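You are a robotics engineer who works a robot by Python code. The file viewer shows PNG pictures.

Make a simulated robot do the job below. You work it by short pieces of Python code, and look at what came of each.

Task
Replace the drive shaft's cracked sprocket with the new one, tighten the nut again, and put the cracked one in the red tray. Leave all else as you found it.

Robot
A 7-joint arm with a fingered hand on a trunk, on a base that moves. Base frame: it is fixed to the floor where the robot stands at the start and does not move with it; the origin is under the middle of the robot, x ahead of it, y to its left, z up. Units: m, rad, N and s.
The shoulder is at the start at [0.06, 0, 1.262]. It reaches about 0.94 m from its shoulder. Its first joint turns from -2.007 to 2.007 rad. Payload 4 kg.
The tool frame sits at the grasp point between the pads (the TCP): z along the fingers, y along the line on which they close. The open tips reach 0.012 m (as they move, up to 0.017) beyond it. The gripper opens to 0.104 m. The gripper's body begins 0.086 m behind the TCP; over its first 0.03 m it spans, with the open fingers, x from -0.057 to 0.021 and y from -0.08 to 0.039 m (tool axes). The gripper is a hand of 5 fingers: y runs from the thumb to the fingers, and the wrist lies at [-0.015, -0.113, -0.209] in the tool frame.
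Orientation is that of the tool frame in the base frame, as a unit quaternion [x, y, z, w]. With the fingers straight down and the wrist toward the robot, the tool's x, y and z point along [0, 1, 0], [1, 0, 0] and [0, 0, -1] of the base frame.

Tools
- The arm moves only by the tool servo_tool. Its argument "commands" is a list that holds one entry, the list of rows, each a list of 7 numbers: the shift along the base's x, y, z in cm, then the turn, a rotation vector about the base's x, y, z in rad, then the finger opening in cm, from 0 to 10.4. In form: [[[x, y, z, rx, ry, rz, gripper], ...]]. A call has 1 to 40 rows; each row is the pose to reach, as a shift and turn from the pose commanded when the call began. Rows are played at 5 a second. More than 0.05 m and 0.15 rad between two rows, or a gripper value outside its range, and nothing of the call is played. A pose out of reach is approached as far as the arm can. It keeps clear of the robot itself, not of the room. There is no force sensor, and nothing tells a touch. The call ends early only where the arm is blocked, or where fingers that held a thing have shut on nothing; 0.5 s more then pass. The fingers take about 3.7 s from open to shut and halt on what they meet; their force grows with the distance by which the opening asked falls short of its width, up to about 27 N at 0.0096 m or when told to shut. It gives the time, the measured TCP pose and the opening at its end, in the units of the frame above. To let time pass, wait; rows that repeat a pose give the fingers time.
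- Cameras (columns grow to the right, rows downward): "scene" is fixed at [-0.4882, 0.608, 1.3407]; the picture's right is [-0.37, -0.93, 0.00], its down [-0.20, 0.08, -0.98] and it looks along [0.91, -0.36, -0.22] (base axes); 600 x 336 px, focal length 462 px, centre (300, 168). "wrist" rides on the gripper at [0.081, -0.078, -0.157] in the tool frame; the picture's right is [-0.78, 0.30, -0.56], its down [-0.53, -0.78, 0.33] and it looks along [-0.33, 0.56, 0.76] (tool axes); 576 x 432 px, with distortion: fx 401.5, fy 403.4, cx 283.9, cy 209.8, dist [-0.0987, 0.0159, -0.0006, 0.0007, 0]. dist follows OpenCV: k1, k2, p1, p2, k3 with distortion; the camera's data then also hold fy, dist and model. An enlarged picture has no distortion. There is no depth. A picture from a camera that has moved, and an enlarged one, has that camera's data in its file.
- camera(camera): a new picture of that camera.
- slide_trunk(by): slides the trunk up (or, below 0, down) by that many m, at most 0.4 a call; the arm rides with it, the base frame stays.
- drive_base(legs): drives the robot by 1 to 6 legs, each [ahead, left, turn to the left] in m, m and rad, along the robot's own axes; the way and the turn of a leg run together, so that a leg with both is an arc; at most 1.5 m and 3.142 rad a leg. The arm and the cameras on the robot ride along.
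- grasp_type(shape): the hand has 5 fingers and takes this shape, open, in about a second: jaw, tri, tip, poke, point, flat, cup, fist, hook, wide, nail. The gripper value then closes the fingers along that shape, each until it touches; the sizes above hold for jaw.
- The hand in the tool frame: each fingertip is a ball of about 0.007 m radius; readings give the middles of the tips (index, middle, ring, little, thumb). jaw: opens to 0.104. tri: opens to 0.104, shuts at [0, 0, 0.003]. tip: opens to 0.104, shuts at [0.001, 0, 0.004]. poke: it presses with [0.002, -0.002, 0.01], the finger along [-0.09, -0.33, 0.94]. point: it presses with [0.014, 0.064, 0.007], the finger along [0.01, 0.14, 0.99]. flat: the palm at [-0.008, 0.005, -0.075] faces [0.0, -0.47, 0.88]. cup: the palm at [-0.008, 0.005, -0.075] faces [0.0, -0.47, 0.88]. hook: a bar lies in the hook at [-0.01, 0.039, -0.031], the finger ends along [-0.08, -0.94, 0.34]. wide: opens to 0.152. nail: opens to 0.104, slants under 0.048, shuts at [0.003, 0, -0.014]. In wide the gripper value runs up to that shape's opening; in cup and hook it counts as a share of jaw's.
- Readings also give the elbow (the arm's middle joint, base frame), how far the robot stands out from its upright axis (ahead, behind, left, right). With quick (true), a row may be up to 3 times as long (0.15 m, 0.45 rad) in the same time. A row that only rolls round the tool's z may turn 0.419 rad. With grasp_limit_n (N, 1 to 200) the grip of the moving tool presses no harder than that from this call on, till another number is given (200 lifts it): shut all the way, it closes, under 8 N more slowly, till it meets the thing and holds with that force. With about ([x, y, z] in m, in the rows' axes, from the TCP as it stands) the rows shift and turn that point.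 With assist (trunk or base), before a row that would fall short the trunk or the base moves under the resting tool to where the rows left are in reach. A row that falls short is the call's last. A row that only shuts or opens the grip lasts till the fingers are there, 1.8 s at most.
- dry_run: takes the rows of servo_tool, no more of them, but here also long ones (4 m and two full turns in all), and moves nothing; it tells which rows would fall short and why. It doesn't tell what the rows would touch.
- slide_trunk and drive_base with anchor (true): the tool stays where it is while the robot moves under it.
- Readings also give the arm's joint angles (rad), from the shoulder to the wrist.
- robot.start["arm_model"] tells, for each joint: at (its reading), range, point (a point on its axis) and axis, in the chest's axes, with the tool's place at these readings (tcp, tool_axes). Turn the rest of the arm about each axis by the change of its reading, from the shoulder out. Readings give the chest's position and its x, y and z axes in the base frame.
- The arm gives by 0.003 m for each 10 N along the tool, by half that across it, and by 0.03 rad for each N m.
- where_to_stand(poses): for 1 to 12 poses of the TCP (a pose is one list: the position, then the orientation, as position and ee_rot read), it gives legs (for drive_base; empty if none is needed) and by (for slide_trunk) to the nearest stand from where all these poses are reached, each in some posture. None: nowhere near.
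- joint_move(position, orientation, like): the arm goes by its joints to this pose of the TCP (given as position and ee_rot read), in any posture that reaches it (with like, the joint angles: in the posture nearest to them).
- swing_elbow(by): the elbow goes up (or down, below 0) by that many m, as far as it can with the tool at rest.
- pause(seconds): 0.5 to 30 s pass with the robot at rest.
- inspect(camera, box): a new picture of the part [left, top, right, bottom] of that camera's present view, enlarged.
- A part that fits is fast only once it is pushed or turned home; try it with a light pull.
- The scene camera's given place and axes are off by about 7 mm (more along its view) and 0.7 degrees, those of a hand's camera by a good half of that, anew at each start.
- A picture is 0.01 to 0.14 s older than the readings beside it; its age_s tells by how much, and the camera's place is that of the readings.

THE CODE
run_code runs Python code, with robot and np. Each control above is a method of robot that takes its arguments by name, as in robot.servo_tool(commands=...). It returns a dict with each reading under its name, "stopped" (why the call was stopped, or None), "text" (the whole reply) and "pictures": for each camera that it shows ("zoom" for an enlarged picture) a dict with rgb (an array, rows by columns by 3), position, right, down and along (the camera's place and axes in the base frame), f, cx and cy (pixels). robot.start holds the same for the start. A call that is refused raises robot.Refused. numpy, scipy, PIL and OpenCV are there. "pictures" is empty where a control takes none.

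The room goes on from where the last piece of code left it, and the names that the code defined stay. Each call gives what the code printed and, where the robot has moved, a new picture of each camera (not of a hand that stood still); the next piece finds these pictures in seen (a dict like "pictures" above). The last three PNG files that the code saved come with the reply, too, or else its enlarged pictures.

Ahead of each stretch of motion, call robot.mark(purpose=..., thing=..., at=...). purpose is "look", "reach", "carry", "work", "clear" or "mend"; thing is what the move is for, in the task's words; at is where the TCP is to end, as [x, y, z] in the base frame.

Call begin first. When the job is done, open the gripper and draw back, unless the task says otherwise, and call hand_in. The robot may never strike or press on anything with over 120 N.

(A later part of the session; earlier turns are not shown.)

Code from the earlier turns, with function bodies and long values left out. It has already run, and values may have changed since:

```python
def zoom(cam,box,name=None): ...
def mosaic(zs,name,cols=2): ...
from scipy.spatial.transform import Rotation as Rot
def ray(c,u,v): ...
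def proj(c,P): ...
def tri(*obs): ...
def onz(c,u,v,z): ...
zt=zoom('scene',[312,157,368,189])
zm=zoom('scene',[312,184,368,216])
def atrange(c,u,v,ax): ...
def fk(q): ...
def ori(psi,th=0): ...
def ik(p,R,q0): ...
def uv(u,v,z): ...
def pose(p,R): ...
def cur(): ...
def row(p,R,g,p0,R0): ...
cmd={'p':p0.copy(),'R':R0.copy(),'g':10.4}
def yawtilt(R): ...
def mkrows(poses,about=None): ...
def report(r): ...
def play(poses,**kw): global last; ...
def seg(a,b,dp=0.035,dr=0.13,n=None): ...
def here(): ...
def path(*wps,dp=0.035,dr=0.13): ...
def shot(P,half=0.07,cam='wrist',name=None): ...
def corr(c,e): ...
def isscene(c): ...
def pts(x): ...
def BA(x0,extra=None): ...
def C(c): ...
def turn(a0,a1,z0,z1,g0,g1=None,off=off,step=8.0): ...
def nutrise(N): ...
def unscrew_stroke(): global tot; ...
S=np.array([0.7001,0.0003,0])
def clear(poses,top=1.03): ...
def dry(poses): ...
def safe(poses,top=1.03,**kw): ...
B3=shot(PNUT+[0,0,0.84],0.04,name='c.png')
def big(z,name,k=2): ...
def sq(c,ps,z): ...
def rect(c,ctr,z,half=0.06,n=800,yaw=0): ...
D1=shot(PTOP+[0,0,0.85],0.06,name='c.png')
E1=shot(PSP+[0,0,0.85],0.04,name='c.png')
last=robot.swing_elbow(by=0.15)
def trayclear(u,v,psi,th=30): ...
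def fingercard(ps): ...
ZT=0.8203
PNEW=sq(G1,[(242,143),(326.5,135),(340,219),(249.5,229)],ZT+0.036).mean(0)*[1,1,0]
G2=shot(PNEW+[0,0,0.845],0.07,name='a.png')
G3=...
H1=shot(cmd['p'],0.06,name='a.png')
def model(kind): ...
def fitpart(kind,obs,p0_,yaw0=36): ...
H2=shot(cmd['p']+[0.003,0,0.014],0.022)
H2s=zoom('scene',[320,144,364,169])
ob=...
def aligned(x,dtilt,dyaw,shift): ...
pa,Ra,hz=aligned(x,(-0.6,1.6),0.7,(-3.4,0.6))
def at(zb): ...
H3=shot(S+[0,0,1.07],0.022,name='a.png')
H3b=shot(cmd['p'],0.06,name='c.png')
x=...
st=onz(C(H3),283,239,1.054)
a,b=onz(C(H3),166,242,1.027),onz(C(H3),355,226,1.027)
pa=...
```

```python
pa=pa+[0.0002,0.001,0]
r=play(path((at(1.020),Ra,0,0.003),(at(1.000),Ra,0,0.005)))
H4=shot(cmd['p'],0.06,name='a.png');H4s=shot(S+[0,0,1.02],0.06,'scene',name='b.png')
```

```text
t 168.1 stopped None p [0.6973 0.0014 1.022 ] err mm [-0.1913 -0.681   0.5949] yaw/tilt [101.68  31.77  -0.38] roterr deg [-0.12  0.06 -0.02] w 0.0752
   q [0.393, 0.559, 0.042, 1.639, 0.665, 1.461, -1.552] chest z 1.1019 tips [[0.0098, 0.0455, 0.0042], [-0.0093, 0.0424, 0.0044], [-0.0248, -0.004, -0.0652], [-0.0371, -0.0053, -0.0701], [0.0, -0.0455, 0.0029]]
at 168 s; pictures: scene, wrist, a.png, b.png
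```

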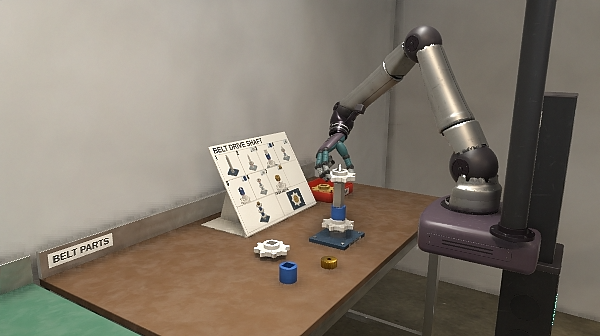

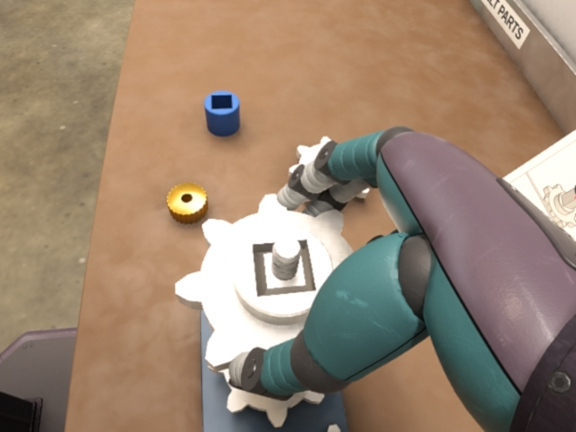

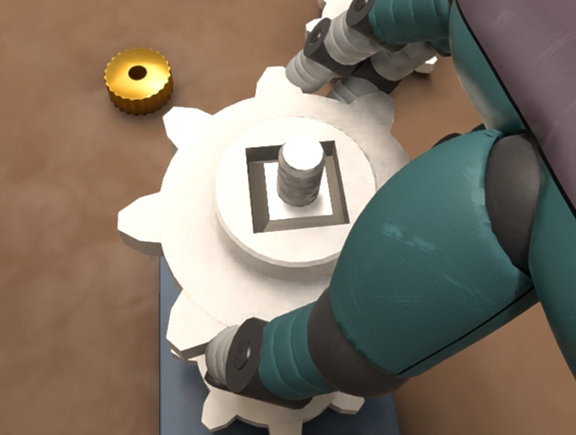

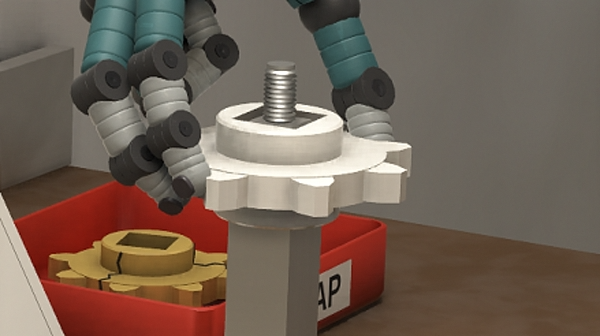

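```python
ps=path((at(0.935),Ra,0,0.009),(at(0.9228),Ra,0,0.003));print(dry(ps))
r=play(ps)
H5=shot(cmd['p']+[0,0,0.015],0.07,name='a.png');H5s=zoom('scene',[312,184,368,216]);mosaic([zm,H5s],'b.png')
```

```text
every row is in reach
t 171.0 stopped None p [0.6983 0.001  0.9469] err mm [ 0.8087 -1.081   2.6949] yaw/tilt [101.76  31.76  -0.24] roterr deg [0.02 0.08 0.06] w 0.0733
   q [0.386, 0.702, 0.031, 1.672, 0.686, 1.328, -1.669] chest z 1.1017 tips [[0.0098, 0.0455, 0.0042], [-0.0088, 0.0422, 0.0038], [-0.0248, -0.004, -0.0652], [-0.0371, -0.0053, -0.0701], [0.0, -0.0454, 0.0026]]
at 171 s; pictures: scene, wrist, a.png, b.png
```

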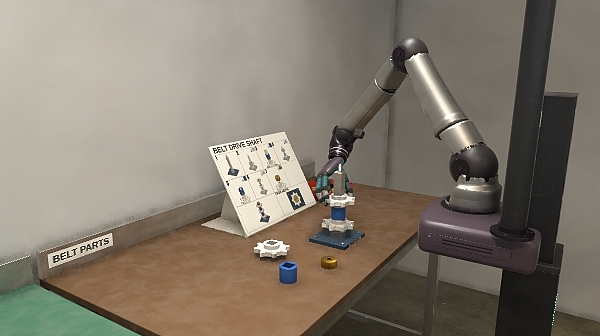

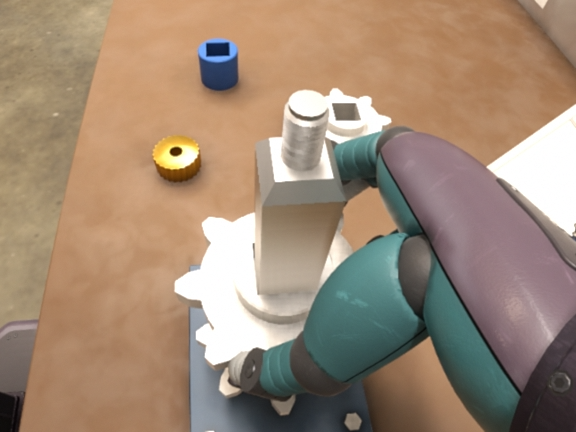

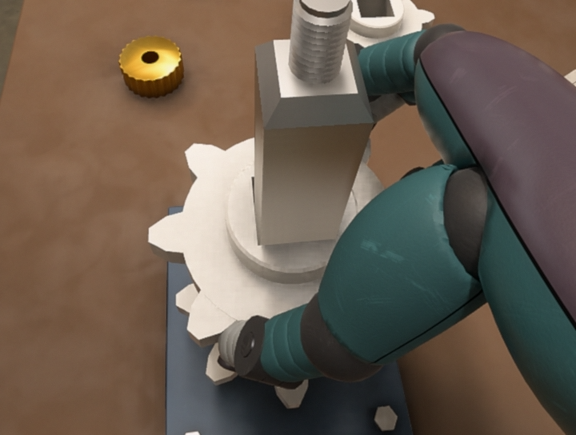

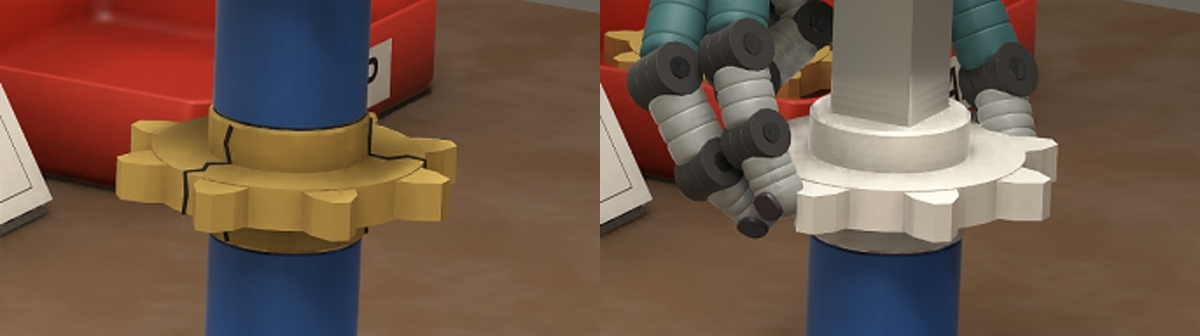

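```python
robot.mark(purpose='clear',thing='new sprocket',at=[0.70,0.0,1.085])
r=play([(at(0.925),Ra,0),(at(0.925),Ra,10.4)])
r=play(path((at(0.95)+[0.002,0,0],Ra,10.4,0.013),(S+[0.003,0,1.085],Ra,10.4,0.03)))
PS=sq(E1,[(257.5,113),(377,131.5),(374,266),(248,254.5)],ZT+0.04).mean(0)*[1,1,0]
Rs=ori(125.7)
robot.mark(purpose='reach',thing='spacer',at=list(map(float,PS+[0,0,0.856])))
r=safe(path((uv(0.56,-0.30,1.09),ori(110,20),9),(uv(0.545,-0.15,1.02),ori(120,8),7.5),(PS+[0,0,0.94],Rs,6.6),(PS+[0,0,0.895],Rs,6.4,0.024)),top=0.96)
I1=shot(PS+[0,0,0.85],0.04,name='a.png');I1s=zoom('scene',[305,160,375,240],'b.png')
```

```text
t 173.4 stopped None p [0.6985 0.002  0.9458] err mm [ 1.0087 -0.081  -0.6051] yaw/tilt [101.72  31.67  -0.5 ] roterr deg [-0.22 -0.06  0.01] w 0.0976
   q [0.384, 0.702, 0.031, 1.67, 0.684, 1.328, -1.663] chest z 1.1016 tips [[0.009, 0.0581, 0.0023], [-0.0075, 0.0588, 0.0037], [-0.0253, -0.0064, -0.0563], [-0.0369, -0.0076, -0.0619], [-0.0001, -0.0608, 0.0012]]
t 175.2 stopped None p [0.7032 0.0008 1.0846] err mm [ 0.1  0.5 -0.4] yaw/tilt [101.86  31.68  -0.58] roterr deg [-0.29 -0.07  0.15] w 0.0976
   q [0.4, 0.476, 0.045, 1.56, 0.66, 1.592, -1.456] chest z 1.1015 tips [[0.009, 0.0581, 0.0023], [-0.0075, 0.0588, 0.0037], [-0.0253, -0.0064, -0.0563], [-0.0369, -0.0076, -0.0619], [-0.0001, -0.0608, 0.0012]]
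centre [0.4939 0.2374 0.8603] sides [0.0259 0.0259 0.026  0.0258] ang [35.9314 35.6246 35.7125 35.3871]
14 every row is in reach (0.074, 0.267)
t 179.2 stopped None p [0.4929 0.2368 0.8949] err mm [-1.0476 -0.6348 -0.1   ] yaw/tilt [125.75  -0.04   0.11] roterr deg [0.11 0.04 0.05] w 0.0663
   q [-0.134, 0.658, 0.414, 1.899, 0.817, 0.456, -1.836] chest z 1.102 tips [[0.01, 0.0391, 0.0037], [-0.0098, 0.0386, 0.0035], [-0.0244, -0.0077, -0.0553], [-0.0372, -0.0076, -0.0609], [0.0002, -0.0396, 0.0029]]
at 179 s; pictures: scene, wrist, a.png, b.png
```

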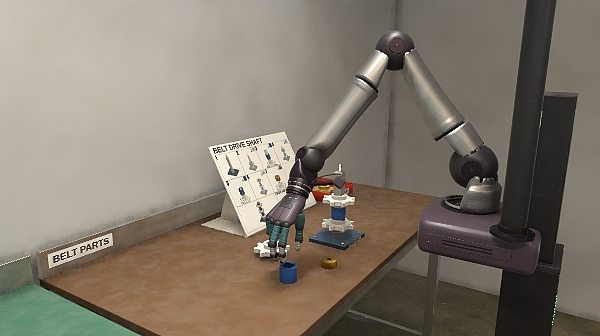

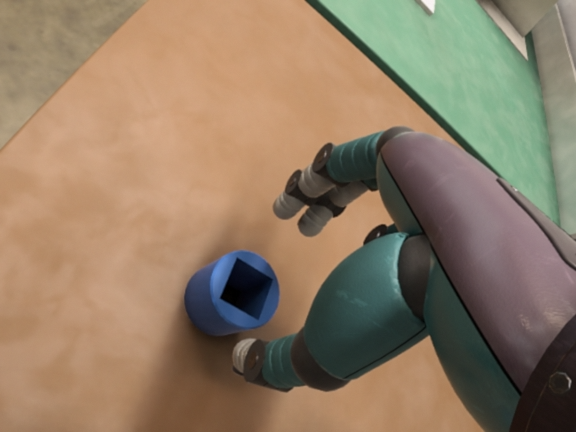

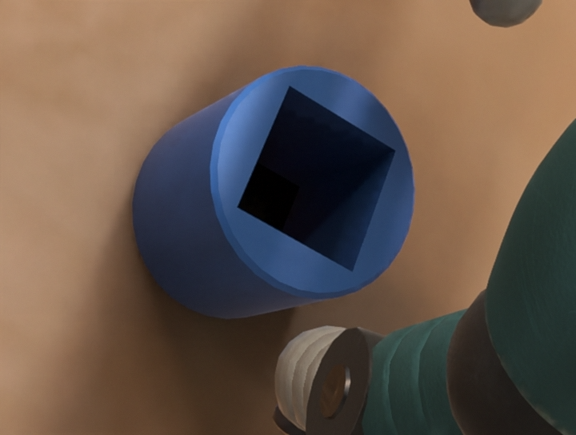

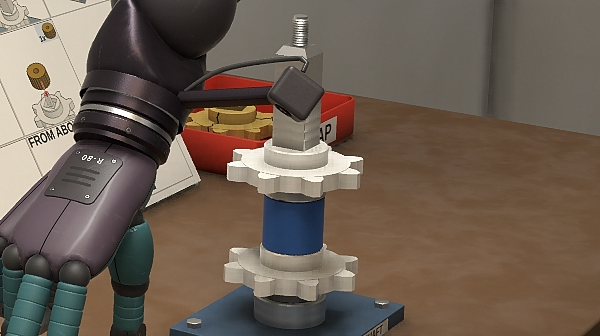

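```python
PS2=sq(I1,[(289.5,86),(396,151),(353,271),(237,208)],ZT+0.04).mean(0)*[1,1,0]
PSm=(PS+PS2)/2
assert np.linalg.norm(PS-PS2)<0.003
r=play(path((PSm+[0,0,0.855],Rs,6.0,0.01)))
r=play([(cmd['p'],Rs,0.0)],grasp_limit_n=15)
I2=shot(PS+[0,0,0.845],0.04,name='c.png');zg=last['position'][2]-ZT;print(zg)
robot.mark(purpose='carry',thing='spacer',at=[0.70,0.0,0.996])
if 0.028<last['width']<0.046:
    r=safe(path((PSm+[0,0,0.875],Rs,0,0.01),(PSm+[0,0,0.95],Rs,0),(uv(0.545,-0.16,1.05),Rs,0),(uv(0.555,-0.29,1.112),Rs,0),(S+[0,0,1.112],Rs,0),(S+[0,0,1.10],Rs,0)),top=0.96)
    I3=shot(cmd['p']-[0,0,0.012],0.04,name='a.png');I3s=zoom('scene',[313,140,369,172],'b.png')
```

```text
centre [0.4936 0.2391 0.8603] sides [0.026  0.0257 0.026  0.026 ] ang [35.6009 35.4743 36.2095 35.5545]
t 180.8 stopped None p [0.4947 0.2382 0.8554] err mm [ 0.9275 -0.0443  0.4   ] yaw/tilt [125.75  -0.04   0.11] roterr deg [0.11 0.04 0.05] w 0.0612
   q [-0.098, 0.777, 0.461, 1.887, 0.836, 0.368, -1.925] chest z 1.102 tips [[0.0089, 0.0371, 0.0037], [-0.009, 0.0371, 0.0046], [-0.0244, -0.0077, -0.0553], [-0.0375, -0.0069, -0.0618], [-0.0002, -0.0379, 0.0032]]
t 182.6 stopped None p [0.4947 0.2381 0.8551] err mm [ 0.9275 -0.1443  0.1   ] yaw/tilt [125.75  -0.04   0.11] roterr deg [0.11 0.04 0.05] w 0.0354
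   q [-0.098, 0.777, 0.461, 1.887, 0.836, 0.367, -1.925] chest z 1.102 tips [[0.0086, 0.0241, 0.004], [-0.0089, 0.0235, 0.0039], [-0.0252, -0.0067, -0.0614], [-0.0362, -0.0064, -0.0672], [0.0006, -0.0286, 0.0032]]
0.03479999999999994
20 every row is in reach (0.092, 0.275)
t 187.7 stopped None p [ 0.7005 -0.0008  1.0997] err mm [ 0.4 -1.1 -0.3] yaw/tilt [125.75  -0.04   0.11] roterr deg [0.11 0.04 0.05] w 0.0353
   q [0.374, 0.248, 0.061, 1.707, 0.609, 1.431, -2.032] chest z 1.1 tips [[0.0086, 0.0241, 0.004], [-0.0091, 0.0227, 0.0039], [-0.0251, -0.0041, -0.066], [-0.0375, -0.0063, -0.0711], [0.001, -0.0279, 0.0037]]
at 188 s; pictures: scene, wrist, c.png, a.png, b.png
```

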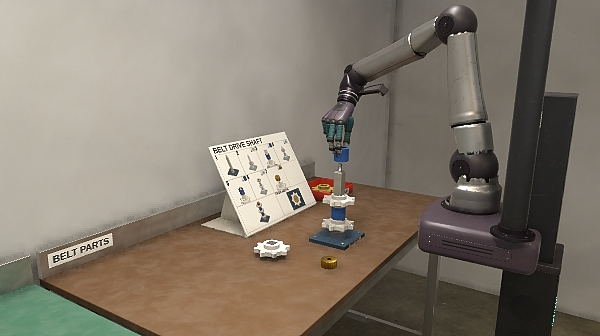

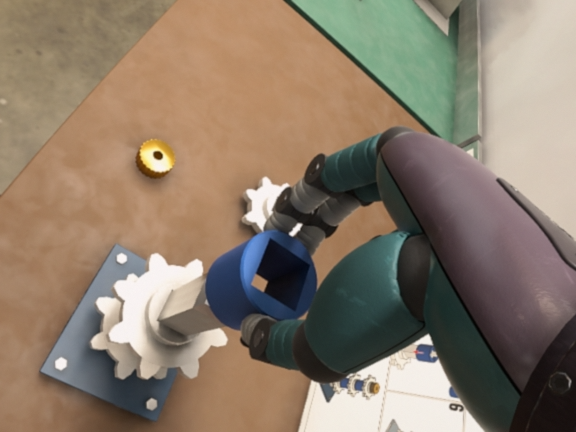

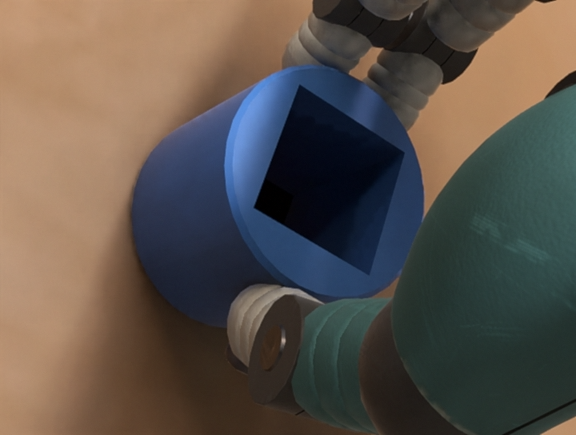

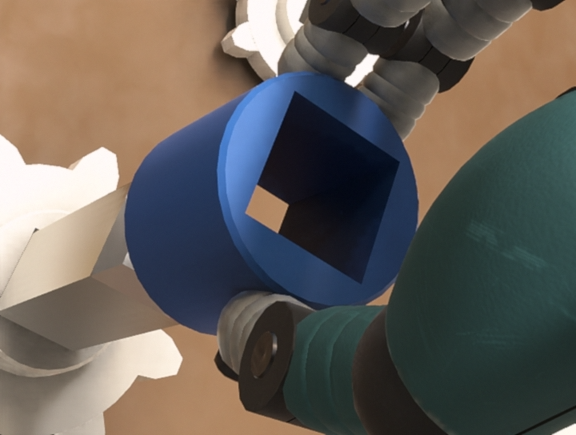

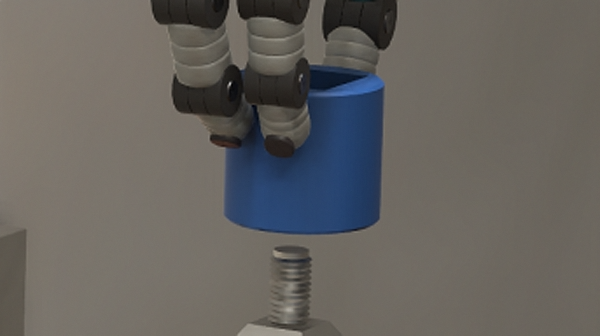

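```python
x=fitpart('spacer',[(I3,'t',295,90.5),(I3,'t',400,162),(I3,'t',362.5,283.5),(I3,'t',245,213),(I3,'b',289,204)],np.array(last['position'])-[0,0,zg])
print(proj(C(I3s),[x[:3],S+[0,0,1.054]]))
a=atrange(C(I3s),302,218,S);b=atrange(C(I3s),291,250,S);t=atrange(C(I3s),305.5,88,S);print((a-b)*1000,(t-a)*1000)
```

```text
bottom [ 0.7011 -0.0024  1.0651] rel shaft mm [ 1.01 -2.66] tilt deg [-0.37 -0.18] yaw 34.84 res [-0.2  0.1  0.1 -0.6 -1.   0.3  0.7  0.   0.1  0.2  0.2]
[[298.7933 216.4351]
 [290.4565 256.3949]]
[-1.244  -2.4308  9.2622] [ 0.1775  0.3468 36.9218]
at 188 s; pictures: none, as the robot has not moved
```

```python
pa,Ra,hz=aligned(x,(0.3,0.0),1.1,(-0.8,2.4))
r=play(path((at(1.058),Ra,0,0.005),(at(1.037),Ra,0,0.007)))
I4=shot(cmd['p']-[0,0,0.012],0.04,name='a.png');I4s=zoom('scene',[319,153,363,178],'b.png')
```

```text
t 189.4 stopped None p [0.6987 0.0021 1.072 ] err mm [-0.5509 -0.3973  0.062 ] yaw/tilt [126.83  -0.07   0.22] roterr deg [-0.08  0.07  0.03] w 0.0354
   q [0.37, 0.284, 0.068, 1.747, 0.609, 1.374, -2.08] chest z 1.1 tips [[0.0086, 0.0241, 0.004], [-0.0071, 0.0226, 0.0036], [-0.0251, -0.0041, -0.066], [-0.0375, -0.0063, -0.0711], [0.001, -0.0279, 0.0037]]
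at 189 s; pictures: scene, wrist, a.png, b.png
```

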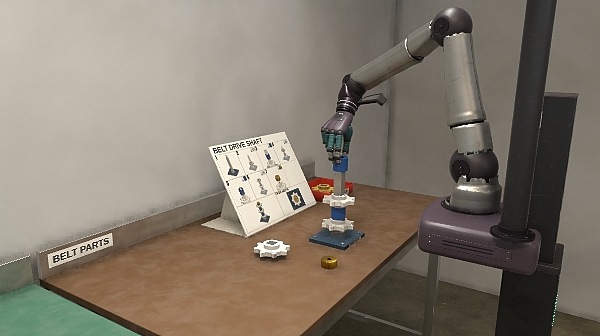

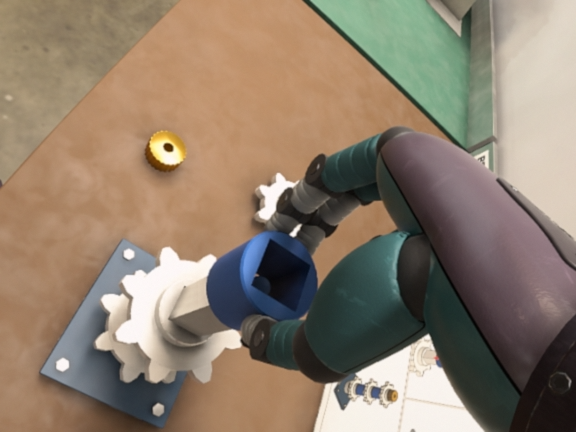

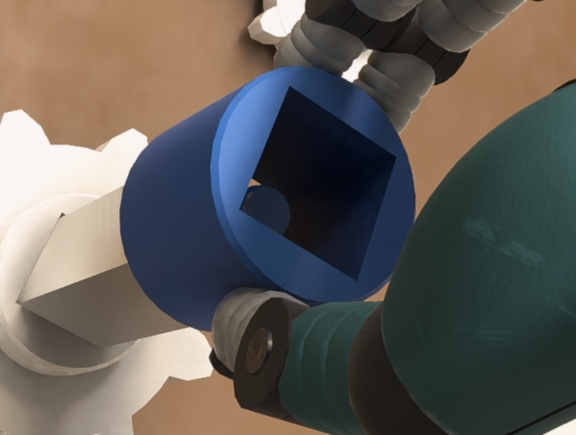

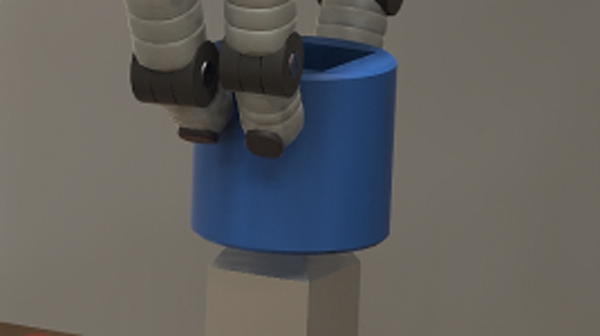

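```python
x=fitpart('spacer',[(I4,'t',289.5,86),(I4,'t',396,157),(I4,'t',358,281),(I4,'t',239,209.5)],np.array(last['position'])-[0,0,zg])
P=sq(I4,[(289.5,86),(396,157),(358,281),(239,209.5)],last['position'][2]-zg+0.04)
st=onz(C(I4),267,211,1.055);print(st,(P.mean(0)-st)[:2]*1000)
pa=pa+[0.0004,0.0007,0]
r=play(path((at(1.019),Ra,0,0.003),(at(1.000),Ra,0,0.005)))
if not r['stopped'] and last['position'][2]-cmd['p'][2]<0.002:
    I5=shot(cmd['p'],0.04,name='c.png')
    r=play(path((at(0.970),Ra,0,0.008),(at(0.9592),Ra,0,0.003)))
I6=shot(cmd['p'],0.05,name='a.png');I6s=zoom('scene',[312,184,368,216]);mosaic([zm,I6s],'b.png')
```

```text
bottom [ 0.6997 -0.0009  1.0374] rel shaft mm [-0.37 -1.24] tilt deg [-0.11 -0.88] yaw 35.77 res [-0.4  0.   0.4  0.1 -0.5 -0.2  0.4  0.   0.2]
centre [ 0.6991 -0.0007  1.0772] sides [0.0258 0.0257 0.0262 0.0258] ang [35.9657 36.5569 36.1844 35.6692]
[0.7007 0.0003 1.055 ] [-1.565  -1.0189]
t 192.2 stopped None p [0.701  0.0023 1.0337] err mm [ 1.3491 -0.8973 -1.238 ] yaw/tilt [126.73  -0.25   0.4 ] roterr deg [ 0.17  0.03 -0.07] w 0.0354
   q [0.377, 0.339, 0.072, 1.798, 0.623, 1.288, -2.149] chest z 1.1 tips [[0.0086, 0.0241, 0.004], [-0.0071, 0.0226, 0.0036], [-0.0251, -0.0041, -0.066], [-0.0375, -0.0063, -0.0711], [0.001, -0.0279, 0.0037]]
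t 194.1 stopped None p [0.6996 0.0028 0.9962] err mm [-0.0509 -0.3973  2.062 ] yaw/tilt [126.73  -0.25   0.4 ] roterr deg [ 0.17  0.03 -0.07] w 0.0354
   q [0.38, 0.405, 0.079, 1.836, 0.639, 1.199, -2.21] chest z 1.1002 tips [[0.0086, 0.0241, 0.004], [-0.0082, 0.0236, 0.0043], [-0.0251, -0.0041, -0.066], [-0.0375, -0.0063, -0.0711], [-0.0003, -0.0283, 0.003]]
at 194 s; pictures: scene, wrist, c.png, a.png, b.png
```

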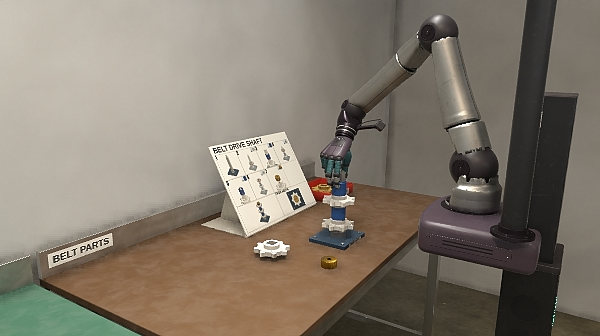

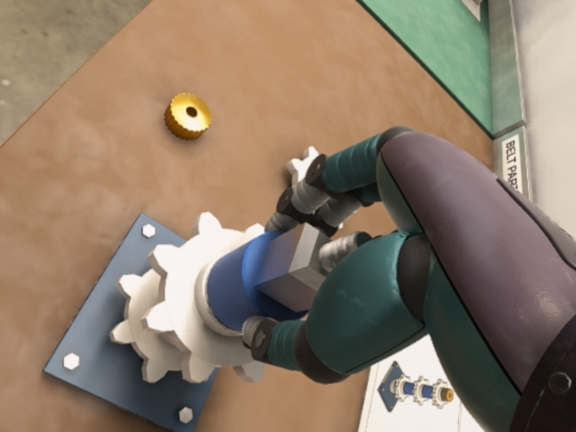

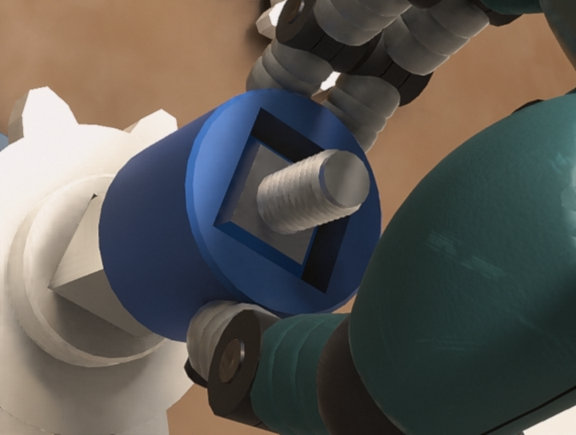

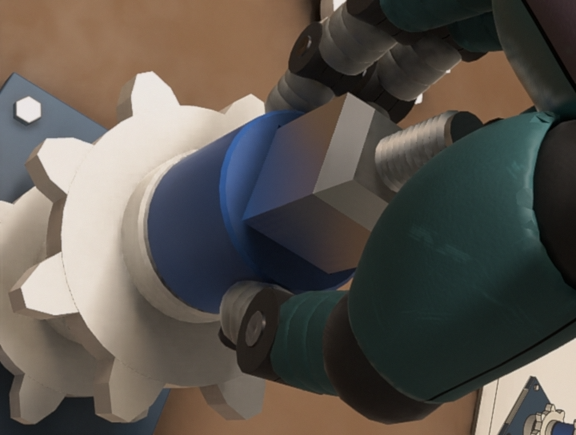

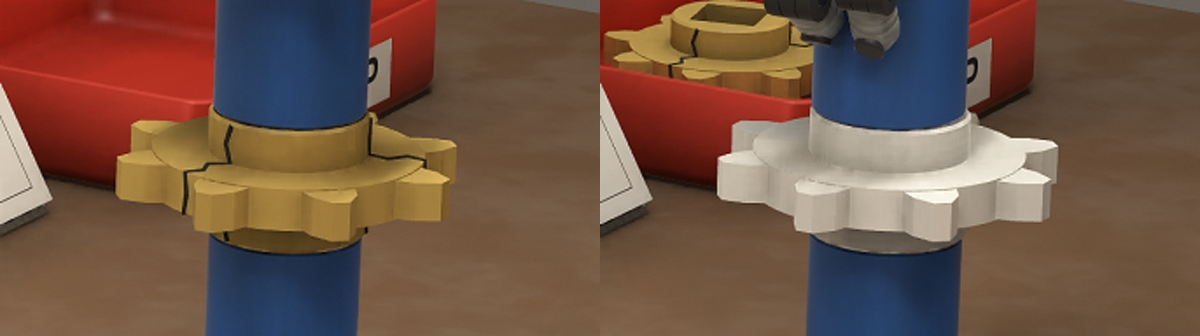

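```python
robot.mark(purpose='clear',thing='spacer',at=[0.70,0.0,1.085])
r=play([(at(0.961),Ra,0),(at(0.961),Ra,6.6)]+seg((at(0.961),Ra,6.6),(S+[0,0.001,1.085],Ra,8.0),0.025))
PT=sq(D1,[(273.5,139),(350,152),(347,237.5),(267.5,229)],ZT+0.036).mean(0)*[1,1,0]
Rp=ori(102.6)
robot.mark(purpose='reach',thing='top sprocket',at=list(map(float,PT+[0,0,0.843])))
print(clear([(PT+[0,0,0.843],Rp,0)],0.96))
r=safe(path((PT*0.5+S*0.5+[0,0,1.08],ori(116),9.2),(PT+[0.003,-0.012,1.0],ori(106),10.4),(PT+[0,0,0.94],Rp,10.4),(PT+[0,0,0.895],Rp,10.4,0.024)),top=0.96)
J1=shot(PT+[0,0,0.85],0.06,name='a.png')
```

```text
t 196.7 stopped None p [0.7005 0.0009 1.0848] err mm [ 0.4 -0.4 -0.2] yaw/tilt [126.83  -0.33   0.25] roterr deg [ 0.1  -0.11  0.03] w 0.0798
   q [0.387, 0.267, 0.08, 1.73, 0.607, 1.401, -2.066] chest z 1.1 tips [[0.0092, 0.0477, 0.0038], [-0.0094, 0.0466, 0.0033], [-0.0253, -0.0067, -0.0547], [-0.036, -0.0082, -0.0617], [-0.0007, -0.0478, 0.0034]]
centre [0.6535 0.2275 0.8563] sides [0.0259 0.0258 0.0256 0.0258] ang [35.3757 34.5971 35.2419 35.1734]
(0.062, 0.125)
12 every row is in reach (0.082, 0.147)
t 199.7 stopped None p [0.6514 0.2273 0.8948] err mm [-2.1411 -0.1919 -0.2   ] yaw/tilt [102.52  -0.01   0.11] roterr deg [ 0.11  0.01 -0.08] w 0.0961
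   q [0.019, 0.705, 0.276, 1.754, 0.862, 0.469, -1.724] chest z 1.1027 tips [[0.0096, 0.055, 0.0041], [-0.0088, 0.0589, 0.0039], [-0.0253, -0.0067, -0.0547], [-0.036, -0.0082, -0.0617], [0.0003, -0.0587, 0.0015]]
at 200 s; pictures: scene, wrist, a.png
```

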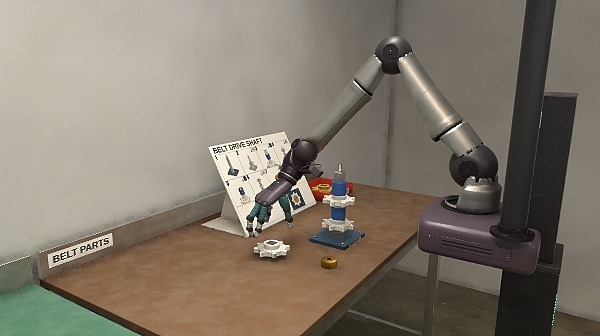

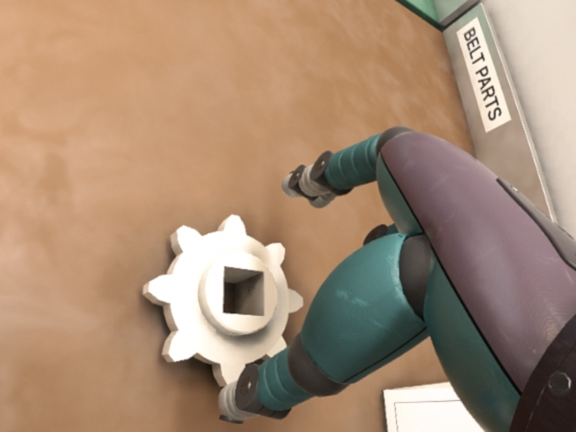

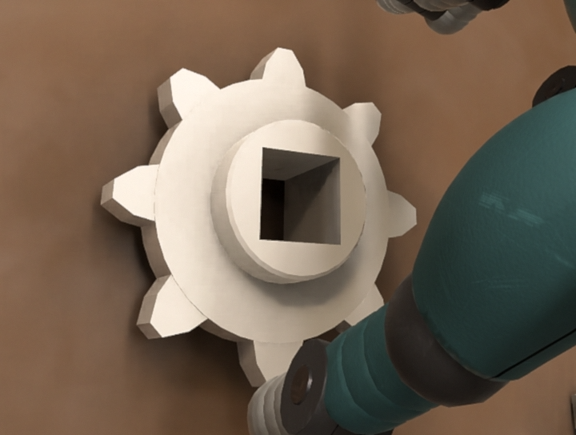

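```python
PT2=sq(J1,[(262,147),(340,157),(341,244.5),(259.5,239.5)],ZT+0.036).mean(0)*[1,1,0]
assert np.linalg.norm(PT-PT2)<0.003
PTm=(PT+PT2)/2
r=play(path((PTm+[0,0,0.868],Rp,10.4,0.014),(PTm+[0,0,0.8432],Rp,10.4,0.008)))
assert abs(last['position'][2]-0.8432)<0.003
r=play([(cmd['p'],Rp,0.0)],grasp_limit_n=15)
J2=shot(PT+[0,0,0.845],0.06,name='c.png');zg=last['position'][2]-ZT;print(zg)
robot.mark(purpose='carry',thing='top sprocket',at=[0.70,0.0,1.024])
if 0.068<last['width']<0.084:
    r=safe(path((PTm+[0,0,0.863],Rp,0,0.01),(PTm+[0,0,0.96],Rp,0),(PTm+[0.008,-0.035,1.055],Rp,0),(PTm*0.5+S*0.5+[0,0,1.10],Rp,0),(S+[0,0,1.10],Rp,0),(S+[0,0,1.088],Rp,0)),top=1.0)
    J3=shot(cmd['p'],0.06,name='a.png');J3s=zoom('scene',[319,145,363,170],'b.png')
```

```text
centre [0.6542 0.2268 0.8563] sides [0.0261 0.026  0.0261 0.0259] ang [35.3621 35.3402 35.261  35.3846]
t 203.5 stopped None p [0.6534 0.2276 0.844 ] err mm [-0.4723  0.4315  0.8   ] yaw/tilt [102.52  -0.     0.  ] roterr deg [ 0.    0.   -0.08] w 0.0961
   q [0.059, 0.836, 0.325, 1.742, 0.935, 0.38, -1.873] chest z 1.1027 tips [[0.0096, 0.055, 0.0041], [-0.0088, 0.0589, 0.0039], [-0.0253, -0.0067, -0.0547], [-0.036, -0.0082, -0.0617], [0.0003, -0.0587, 0.0015]]
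t 205.2 stopped None p [0.6533 0.2275 0.8439] err mm [-0.5723  0.3315  0.7   ] yaw/tilt [102.52   0.11   0.01] roterr deg [-0.01  0.11 -0.08] w 0.0822
   q [0.059, 0.836, 0.325, 1.742, 0.935, 0.382, -1.873] chest z 1.1027 tips [[0.0066, 0.0506, 0.0047], [-0.0082, 0.0443, 0.0044], [-0.0253, -0.0071, -0.0606], [-0.0361, -0.0072, -0.0662], [0.0004, -0.0416, 0.0038]]
0.023599999999999954
16 every row is in reach (0.052, 0.129)
t 208.9 stopped None p [ 0.6993 -0.0002  1.0872] err mm [-0.8 -0.5 -0.8] yaw/tilt [102.52  -0.01   0.11] roterr deg [ 0.11  0.01 -0.08] w 0.0826
   q [0.305, 0.141, -0.051, 1.876, 0.717, 1.182, -1.805] chest z 1.1023 tips [[0.0082, 0.052, 0.0053], [-0.0082, 0.0443, 0.0044], [-0.0257, -0.0038, -0.0663], [-0.037, -0.0056, -0.0706], [0.0004, -0.0416, 0.0038]]
at 209 s; pictures: scene, wrist, c.png, a.png, b.png
```

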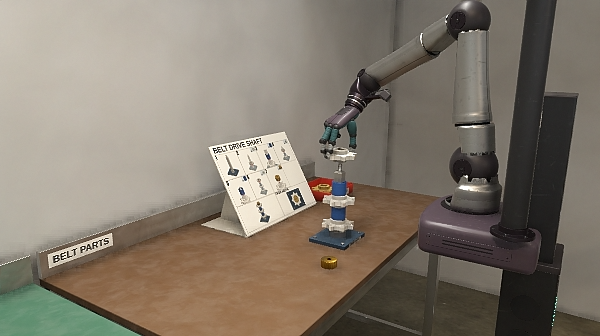

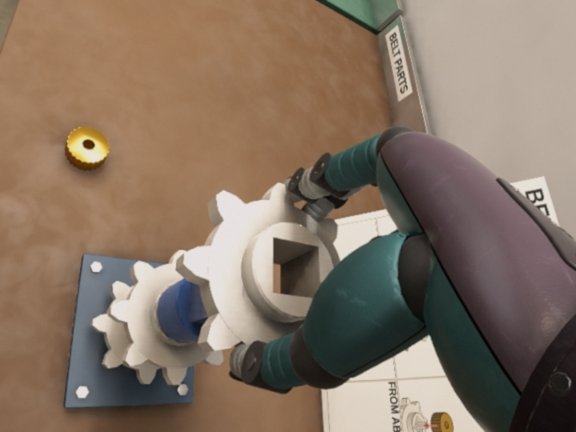

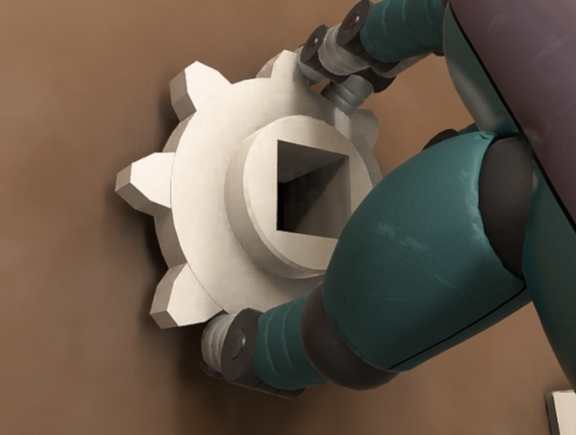

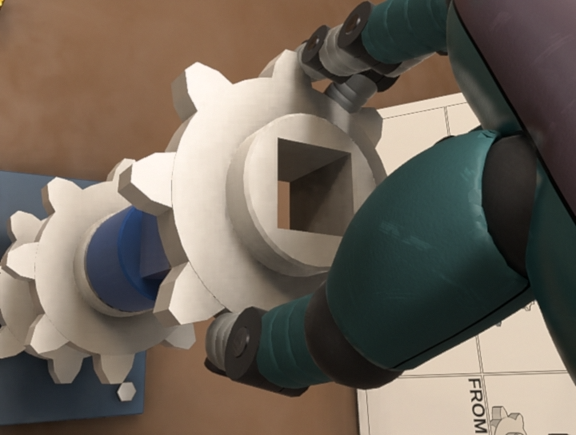

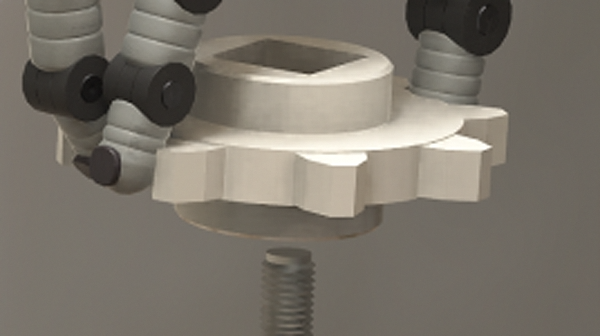

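```python
fitpart('sp',[(J2,'t',277,138.5),(J2,'t',349,155),(J2,'t',276,231),(J2,'z',288,50),(J2,'z',191,65),(J2,'z',131,172),(J2,'z',172,320)],PTm+[0,0,ZT])
ob=[(J3,'t',277.5,137),(J3,'t',350.5,152.5),(J3,'t',277,228.5),(J3,'b',289.5,182),(J3,'z',290,50),(J3,'z',191,65),(J3,'z',133,171),(J3,'z',176,317)]
x=fitpart('sp',ob,np.array(last['position'])-[0,0,zg])
x2=fitpart('sp',ob+[(J3s,'t',214,56),(J3s,'t',267,39),(J3s,'t',368,57),(J3s,'t',309,74),(J3s,'z',344,166),(J3s,'z',165,153),(J3s,'z',486,149)],np.array(last['position'])-[0,0,zg])
a=atrange(C(J3s),278.5,216,S);b=atrange(C(J3s),288.5,255,S);t=atrange(C(J3s),290,57,S);print((a-b)*1000,(t-a)*1000)
```

```text
bottom [0.6547 0.2286 0.8215] rel shaft mm [-45.36 228.28] tilt deg [-0.08 -0.22] yaw 33.53 res [-0.5  0.8 -0.5  0.1 -0.  -0.3  1.7  0.  -0.1 -0.6  0.1  0.2  1.1 -0.4  1.2]
bottom [0.7031 0.0031 1.0643] rel shaft mm [2.99 2.76] tilt deg [ 0.6  -2.28] yaw 33.6 res [-0.5  0.6 -0.  -0.1 -0.  -0.6 -0.4  0.1  1.6 -0.1  0.4 -0.1 -0.1  0.7  0.3 -0.3  0.7]
bottom [0.7027 0.0027 1.0637] rel shaft mm [2.6  2.41] tilt deg [ 1.06 -2.86] yaw 33.38 res [-4.7  1.1 -3.4  0.3 -4.8 -0.2 -2.2  0.5  0.3  0.1 -1.4  0.3 -2.4  0.9 -2.3 -0.2 -8.8 -1.3 -1.7 -2.  -0.4 -0.3 -0.5  1.  -0.1 -1.6 -0.6 -4.2 -0.3 -0.6  0.1]
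[1.1358 2.2194 8.6347] [-0.5557 -1.0859 35.3674]
at 209 s; pictures: none, as the robot has not moved
```

```python
pa,Ra,hz=aligned(x,(-0.8,2.4),2.4,(-2.7,-2.0))
r=play(path((at(1.059),Ra,0,0.003),(at(1.038),Ra,0,0.007)))
J4=shot(cmd['p'],0.06,name='a.png');J4s=zoom('scene',[319,154,363,179],'b.png')
```

```text
t 210.4 stopped None p [ 0.6988 -0.001   1.0613] err mm [ 0.2919  0.4695 -0.5665] yaw/tilt [104.84   2.45  -0.14] roterr deg [ 0.08 -0.06 -0.17] w 0.0827
   q [0.309, 0.209, -0.044, 1.878, 0.717, 1.183, -1.854] chest z 1.1023 tips [[0.0082, 0.052, 0.0053], [-0.0083, 0.0446, 0.0042], [-0.0257, -0.0038, -0.0663], [-0.037, -0.0056, -0.0706], [-0.0004, -0.0434, 0.0038]]
at 210 s; pictures: scene, wrist, a.png, b.png
```

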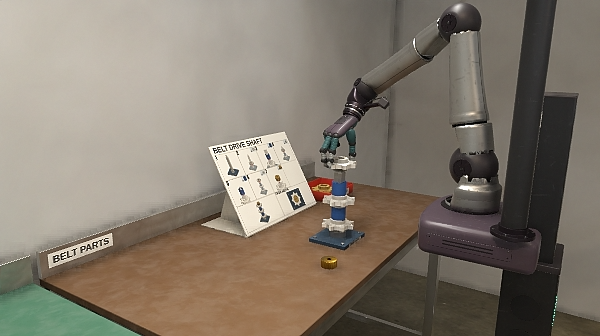

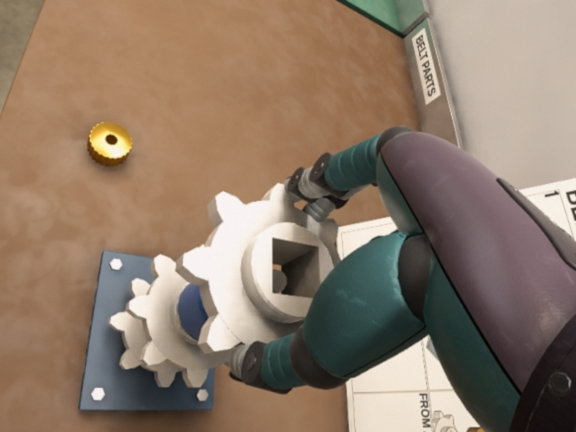

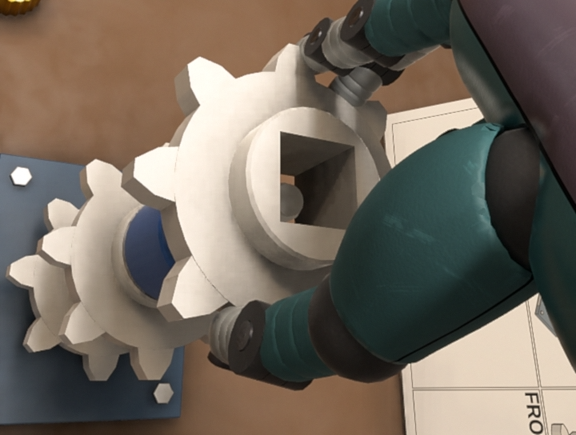

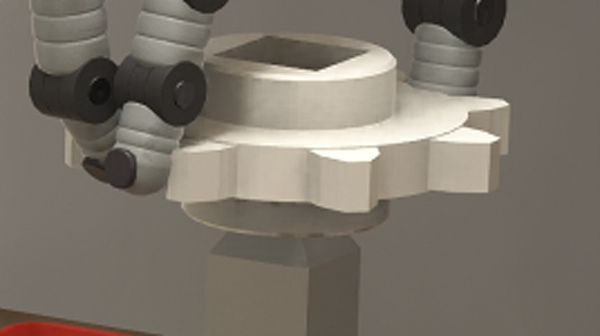

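```python
x=fitpart('sp',[(J4,'t',280.5,131),(J4,'t',354,146),(J4,'t',280.5,222),(J4,'b',295,175.5),(J4,'z',293,44),(J4,'z',194,59),(J4,'z',136,165),(J4,'z',178,311)],np.array(last['position'])-[0,0,zg])
st=onz(C(J4),287,201,1.055);print(st,(x[:2]-st[:2])*1000)
if np.linalg.norm(x[:2]-S[:2])<0.0022 and abs(np.degrees(x[5])-35.9)<1.2:
    pa[:2]-=0.6*(x[:2]-(S[:2]+st[:2])/2)
    r=play(path((at(1.019),Ra,0,0.003),(at(0.9992),Ra,0,0.004)))
    J5=shot(cmd['p'],0.06,name='a.png');J5s=zoom('scene',[312,157,368,189]);mosaic([zt,J5s],'b.png')
```

```text
bottom [0.7003 0.0029 1.0387] rel shaft mm [0.2  2.57] tilt deg [ 0.33 -0.69] yaw 35.82 res [-0.4  0.4  0.2 -0.2 -0.5 -0.4 -0.7  0.2  2.1 -0.2  0.6  0.2  0.   0.9  1.  -0.5  1. ]
[0.7013 0.0021 1.055 ] [-0.9759  0.7335]
at 210 s; pictures: none, as the robot has not moved
```

```python
pa[:2]+=[0.0006,-0.0005]
r=play(path((at(1.019),Ra,0,0.003),(at(0.9992),Ra,0,0.004)))
J5=shot(cmd['p'],0.06,name='a.png');J5s=zoom('scene',[312,157,368,189]);mosaic([zt,J5s],'b.png')
```

```text
t 213.1 stopped None p [ 0.6994 -0.0023  1.0252] err mm [ 0.2919 -0.3305  2.1335] yaw/tilt [104.83   2.55  -0.02] roterr deg [ 0.18  0.07 -0.17] w 0.0826
   q [0.321, 0.272, -0.038, 1.923, 0.752, 1.107, -1.937] chest z 1.1024 tips [[0.0082, 0.052, 0.0053], [-0.0083, 0.0446, 0.0042], [-0.0257, -0.0038, -0.0663], [-0.037, -0.0056, -0.0706], [0.0006, -0.0422, 0.0038]]
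at 213 s; pictures: scene, wrist, a.png, b.png
```

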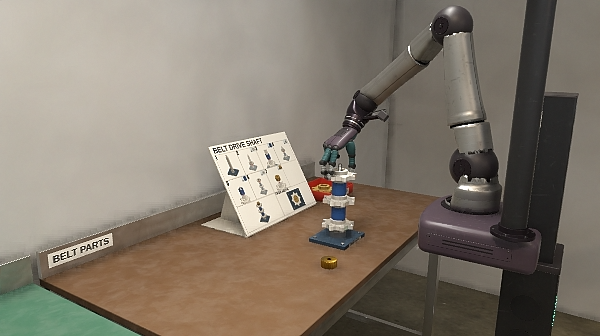

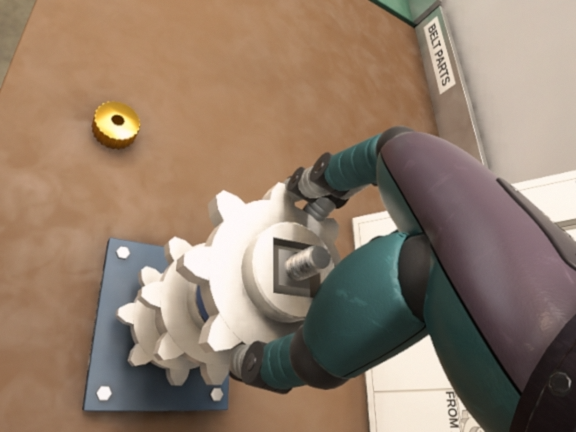

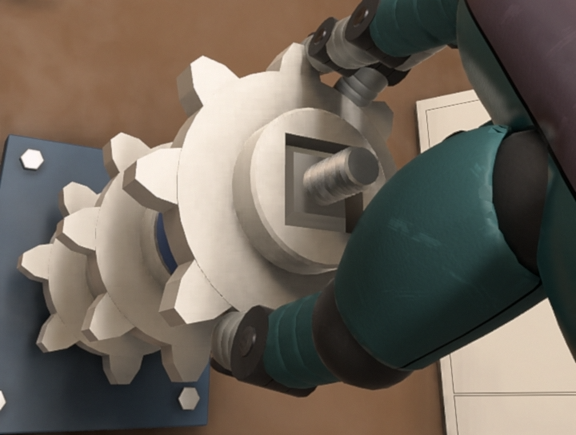

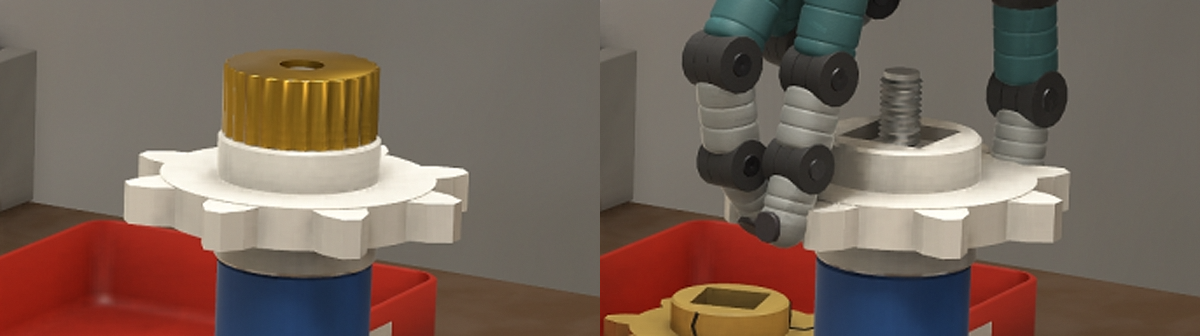

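```python
robot.mark(purpose='clear',thing='top sprocket',at=[0.70,0.0,1.085])
r=play([(at(1.001),Ra,0),(at(1.001),Ra,10.4)]+seg((at(1.001),Ra,10.4),(S+[0,-0.001,1.085],Ra,10.4),0.02))
K0=shot(S+[0,0,1.04],0.055,name='c.png')
PN=onz(C(B3),295,195,ZT+0.02)*[1,1,0];print(PN)
Rk=ori(105)
robot.mark(purpose='reach',thing='nut',at=list(map(float,PN+[0,0,0.835])))
print(clear([(PN+[0,0,0.835],Rk,0)]))
r=safe(path((PN*0.6+S*0.4+[0,0,1.08],Rk,9),(PN+[0.01,-0.005,1.01],Rk,7.5),(PN+[0,0,0.92],Rk,6.5),(PN+[0,0,0.875],Rk,6.4,0.024)))
K1=shot(PN+[0,0,0.84],0.04,name='a.png')
```

```text
t 215.7 stopped None p [ 0.6999 -0.0007  1.0854] err mm [-0.2  0.   0.4] yaw/tilt [104.84   2.46  -0.26] roterr deg [-0.04 -0.07 -0.17] w 0.1016
   q [0.312, 0.183, -0.04, 1.836, 0.698, 1.234, -1.805] chest z 1.1023 tips [[0.0084, 0.0584, 0.002], [-0.009, 0.0607, 0.0043], [-0.0249, -0.0071, -0.0548], [-0.0359, -0.008, -0.0614], [-0.0002, -0.0594, 0.0015]]
[0.5342 0.108  0.    ]
(0.032, 0.259)
12 every row is in reach (0.044, 0.274)
t 218.8 stopped None p [0.5335 0.1077 0.8755] err mm [-0.72   -0.3314  0.5   ] yaw/tilt [104.93  -0.     0.  ] roterr deg [ 0.   -0.   -0.07] w 0.0652
   q [0.086, 0.501, 0.323, 2.3, 1.58, 0.384, -2.525] chest z 1.102 tips [[0.0091, 0.0392, 0.0045], [-0.0088, 0.0391, 0.004], [-0.0249, -0.0071, -0.0548], [-0.0359, -0.008, -0.0614], [-0.001, -0.0397, 0.0031]]
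at 219 s; pictures: scene, wrist, c.png, a.png
```

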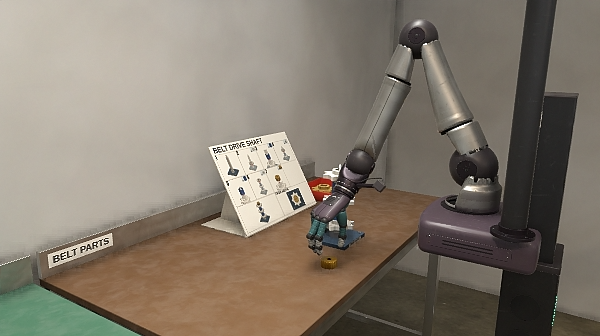

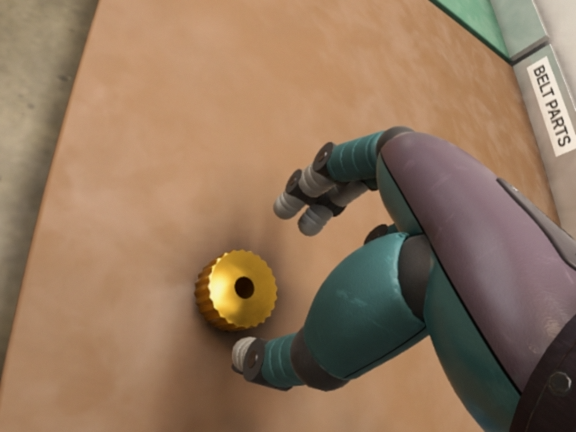

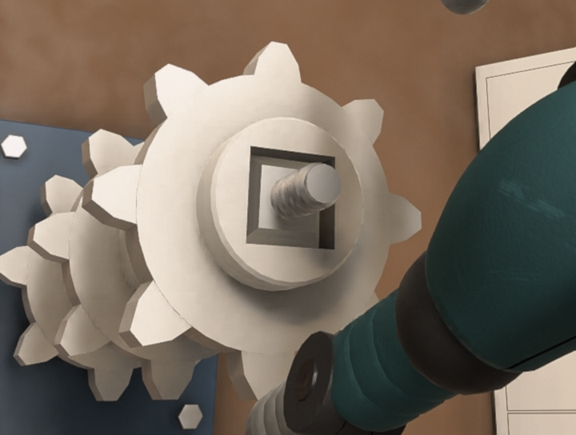

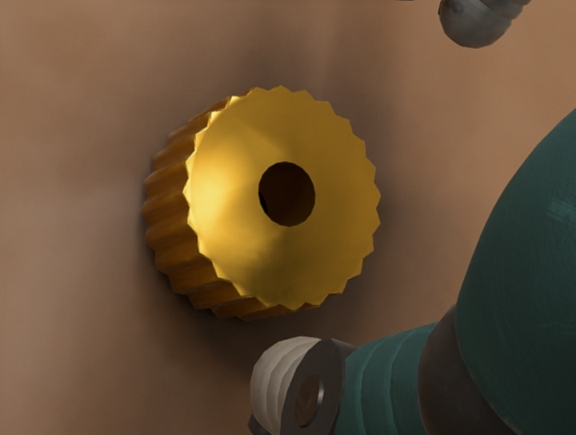

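```python
PN2=onz(C(K1),287,194,ZT+0.02)*[1,1,0];print(PN2);assert np.linalg.norm(PN2-PN)<0.003
PNm=(PN+PN2)/2
r=play(path((PNm+[0,0,0.835],Rk,6.0,0.01)))
r=play([(cmd['p'],Rk,0.0)],grasp_limit_n=200)
K2=shot(PN+[0,0,0.835],0.04,name='c.png');zg=last['position'][2]-ZT;print(zg)
robot.mark(purpose='carry',thing='nut',at=[0.70,0.0,1.06])
if 0.028<last['width']<0.046:
    r=safe(path((PNm+[0,0,0.855],Rk,0,0.01),(PNm+[0,0,0.92],Rk,0),(PNm+[0,0,1.02],ori(130),0),(PNm*0.6+S*0.4+[0,0,1.092],ori(160),0),(S+[0,0,1.092],ori(188),0),(S+[0,0,1.076],ori(191.6),0,0.008)))
    K3=shot(cmd['p']-[0,0,0.01],0.04,name='a.png');K3s=zoom('scene',[321,152,359,173]);big(K3s,'b.png')
```

```text
[0.534  0.1076 0.    ]
t 220.4 stopped None p [0.5342 0.1085 0.8361] err mm [0.1018 0.705  1.1   ] yaw/tilt [104.93  -0.     0.  ] roterr deg [ 0.   -0.   -0.07] w 0.0598
   q [0.051, 0.644, 0.281, 2.286, 1.866, 0.396, -2.864] chest z 1.102 tips [[0.009, 0.037, 0.0039], [-0.0089, 0.0364, 0.0043], [-0.0249, -0.0071, -0.0548], [-0.0359, -0.008, -0.0614], [-0.0002, -0.0376, 0.0023]]
t 222.2 stopped None p [0.533  0.1082 0.8347] err mm [-1.0982  0.405  -0.3   ] yaw/tilt [104.82  -0.1   -0.13] roterr deg [-0.1  -0.13 -0.18] w 0.032
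   q [0.047, 0.646, 0.279, 2.286, 1.873, 0.398, -2.869] chest z 1.102 tips [[0.0089, 0.0248, 0.0044], [-0.0084, 0.0247, 0.003], [-0.0255, -0.007, -0.0623], [-0.0364, -0.0077, -0.0674], [0.0001, -0.0257, 0.0028]]
0.014399999999999968
21 every row is in reach (0.033, 0.261)
t 226.9 stopped None p [0.7002 0.0019 1.077 ] err mm [0.1 1.6 1. ] yaw/tilt [-168.55   -0.09    0.07] roterr deg [ 0.07  0.09 -0.15] w 0.0317
   q [0.258, 0.485, 0.218, 1.459, 0.147, 1.803, -2.744] chest z 1.102 tips [[0.0089, 0.0248, 0.0044], [-0.0079, 0.0242, 0.0042], [-0.0246, -0.0055, -0.0654], [-0.0374, -0.0055, -0.0695], [0.0009, -0.0261, 0.0026]]
at 227 s; pictures: scene, wrist, c.png, a.png, b.png
```

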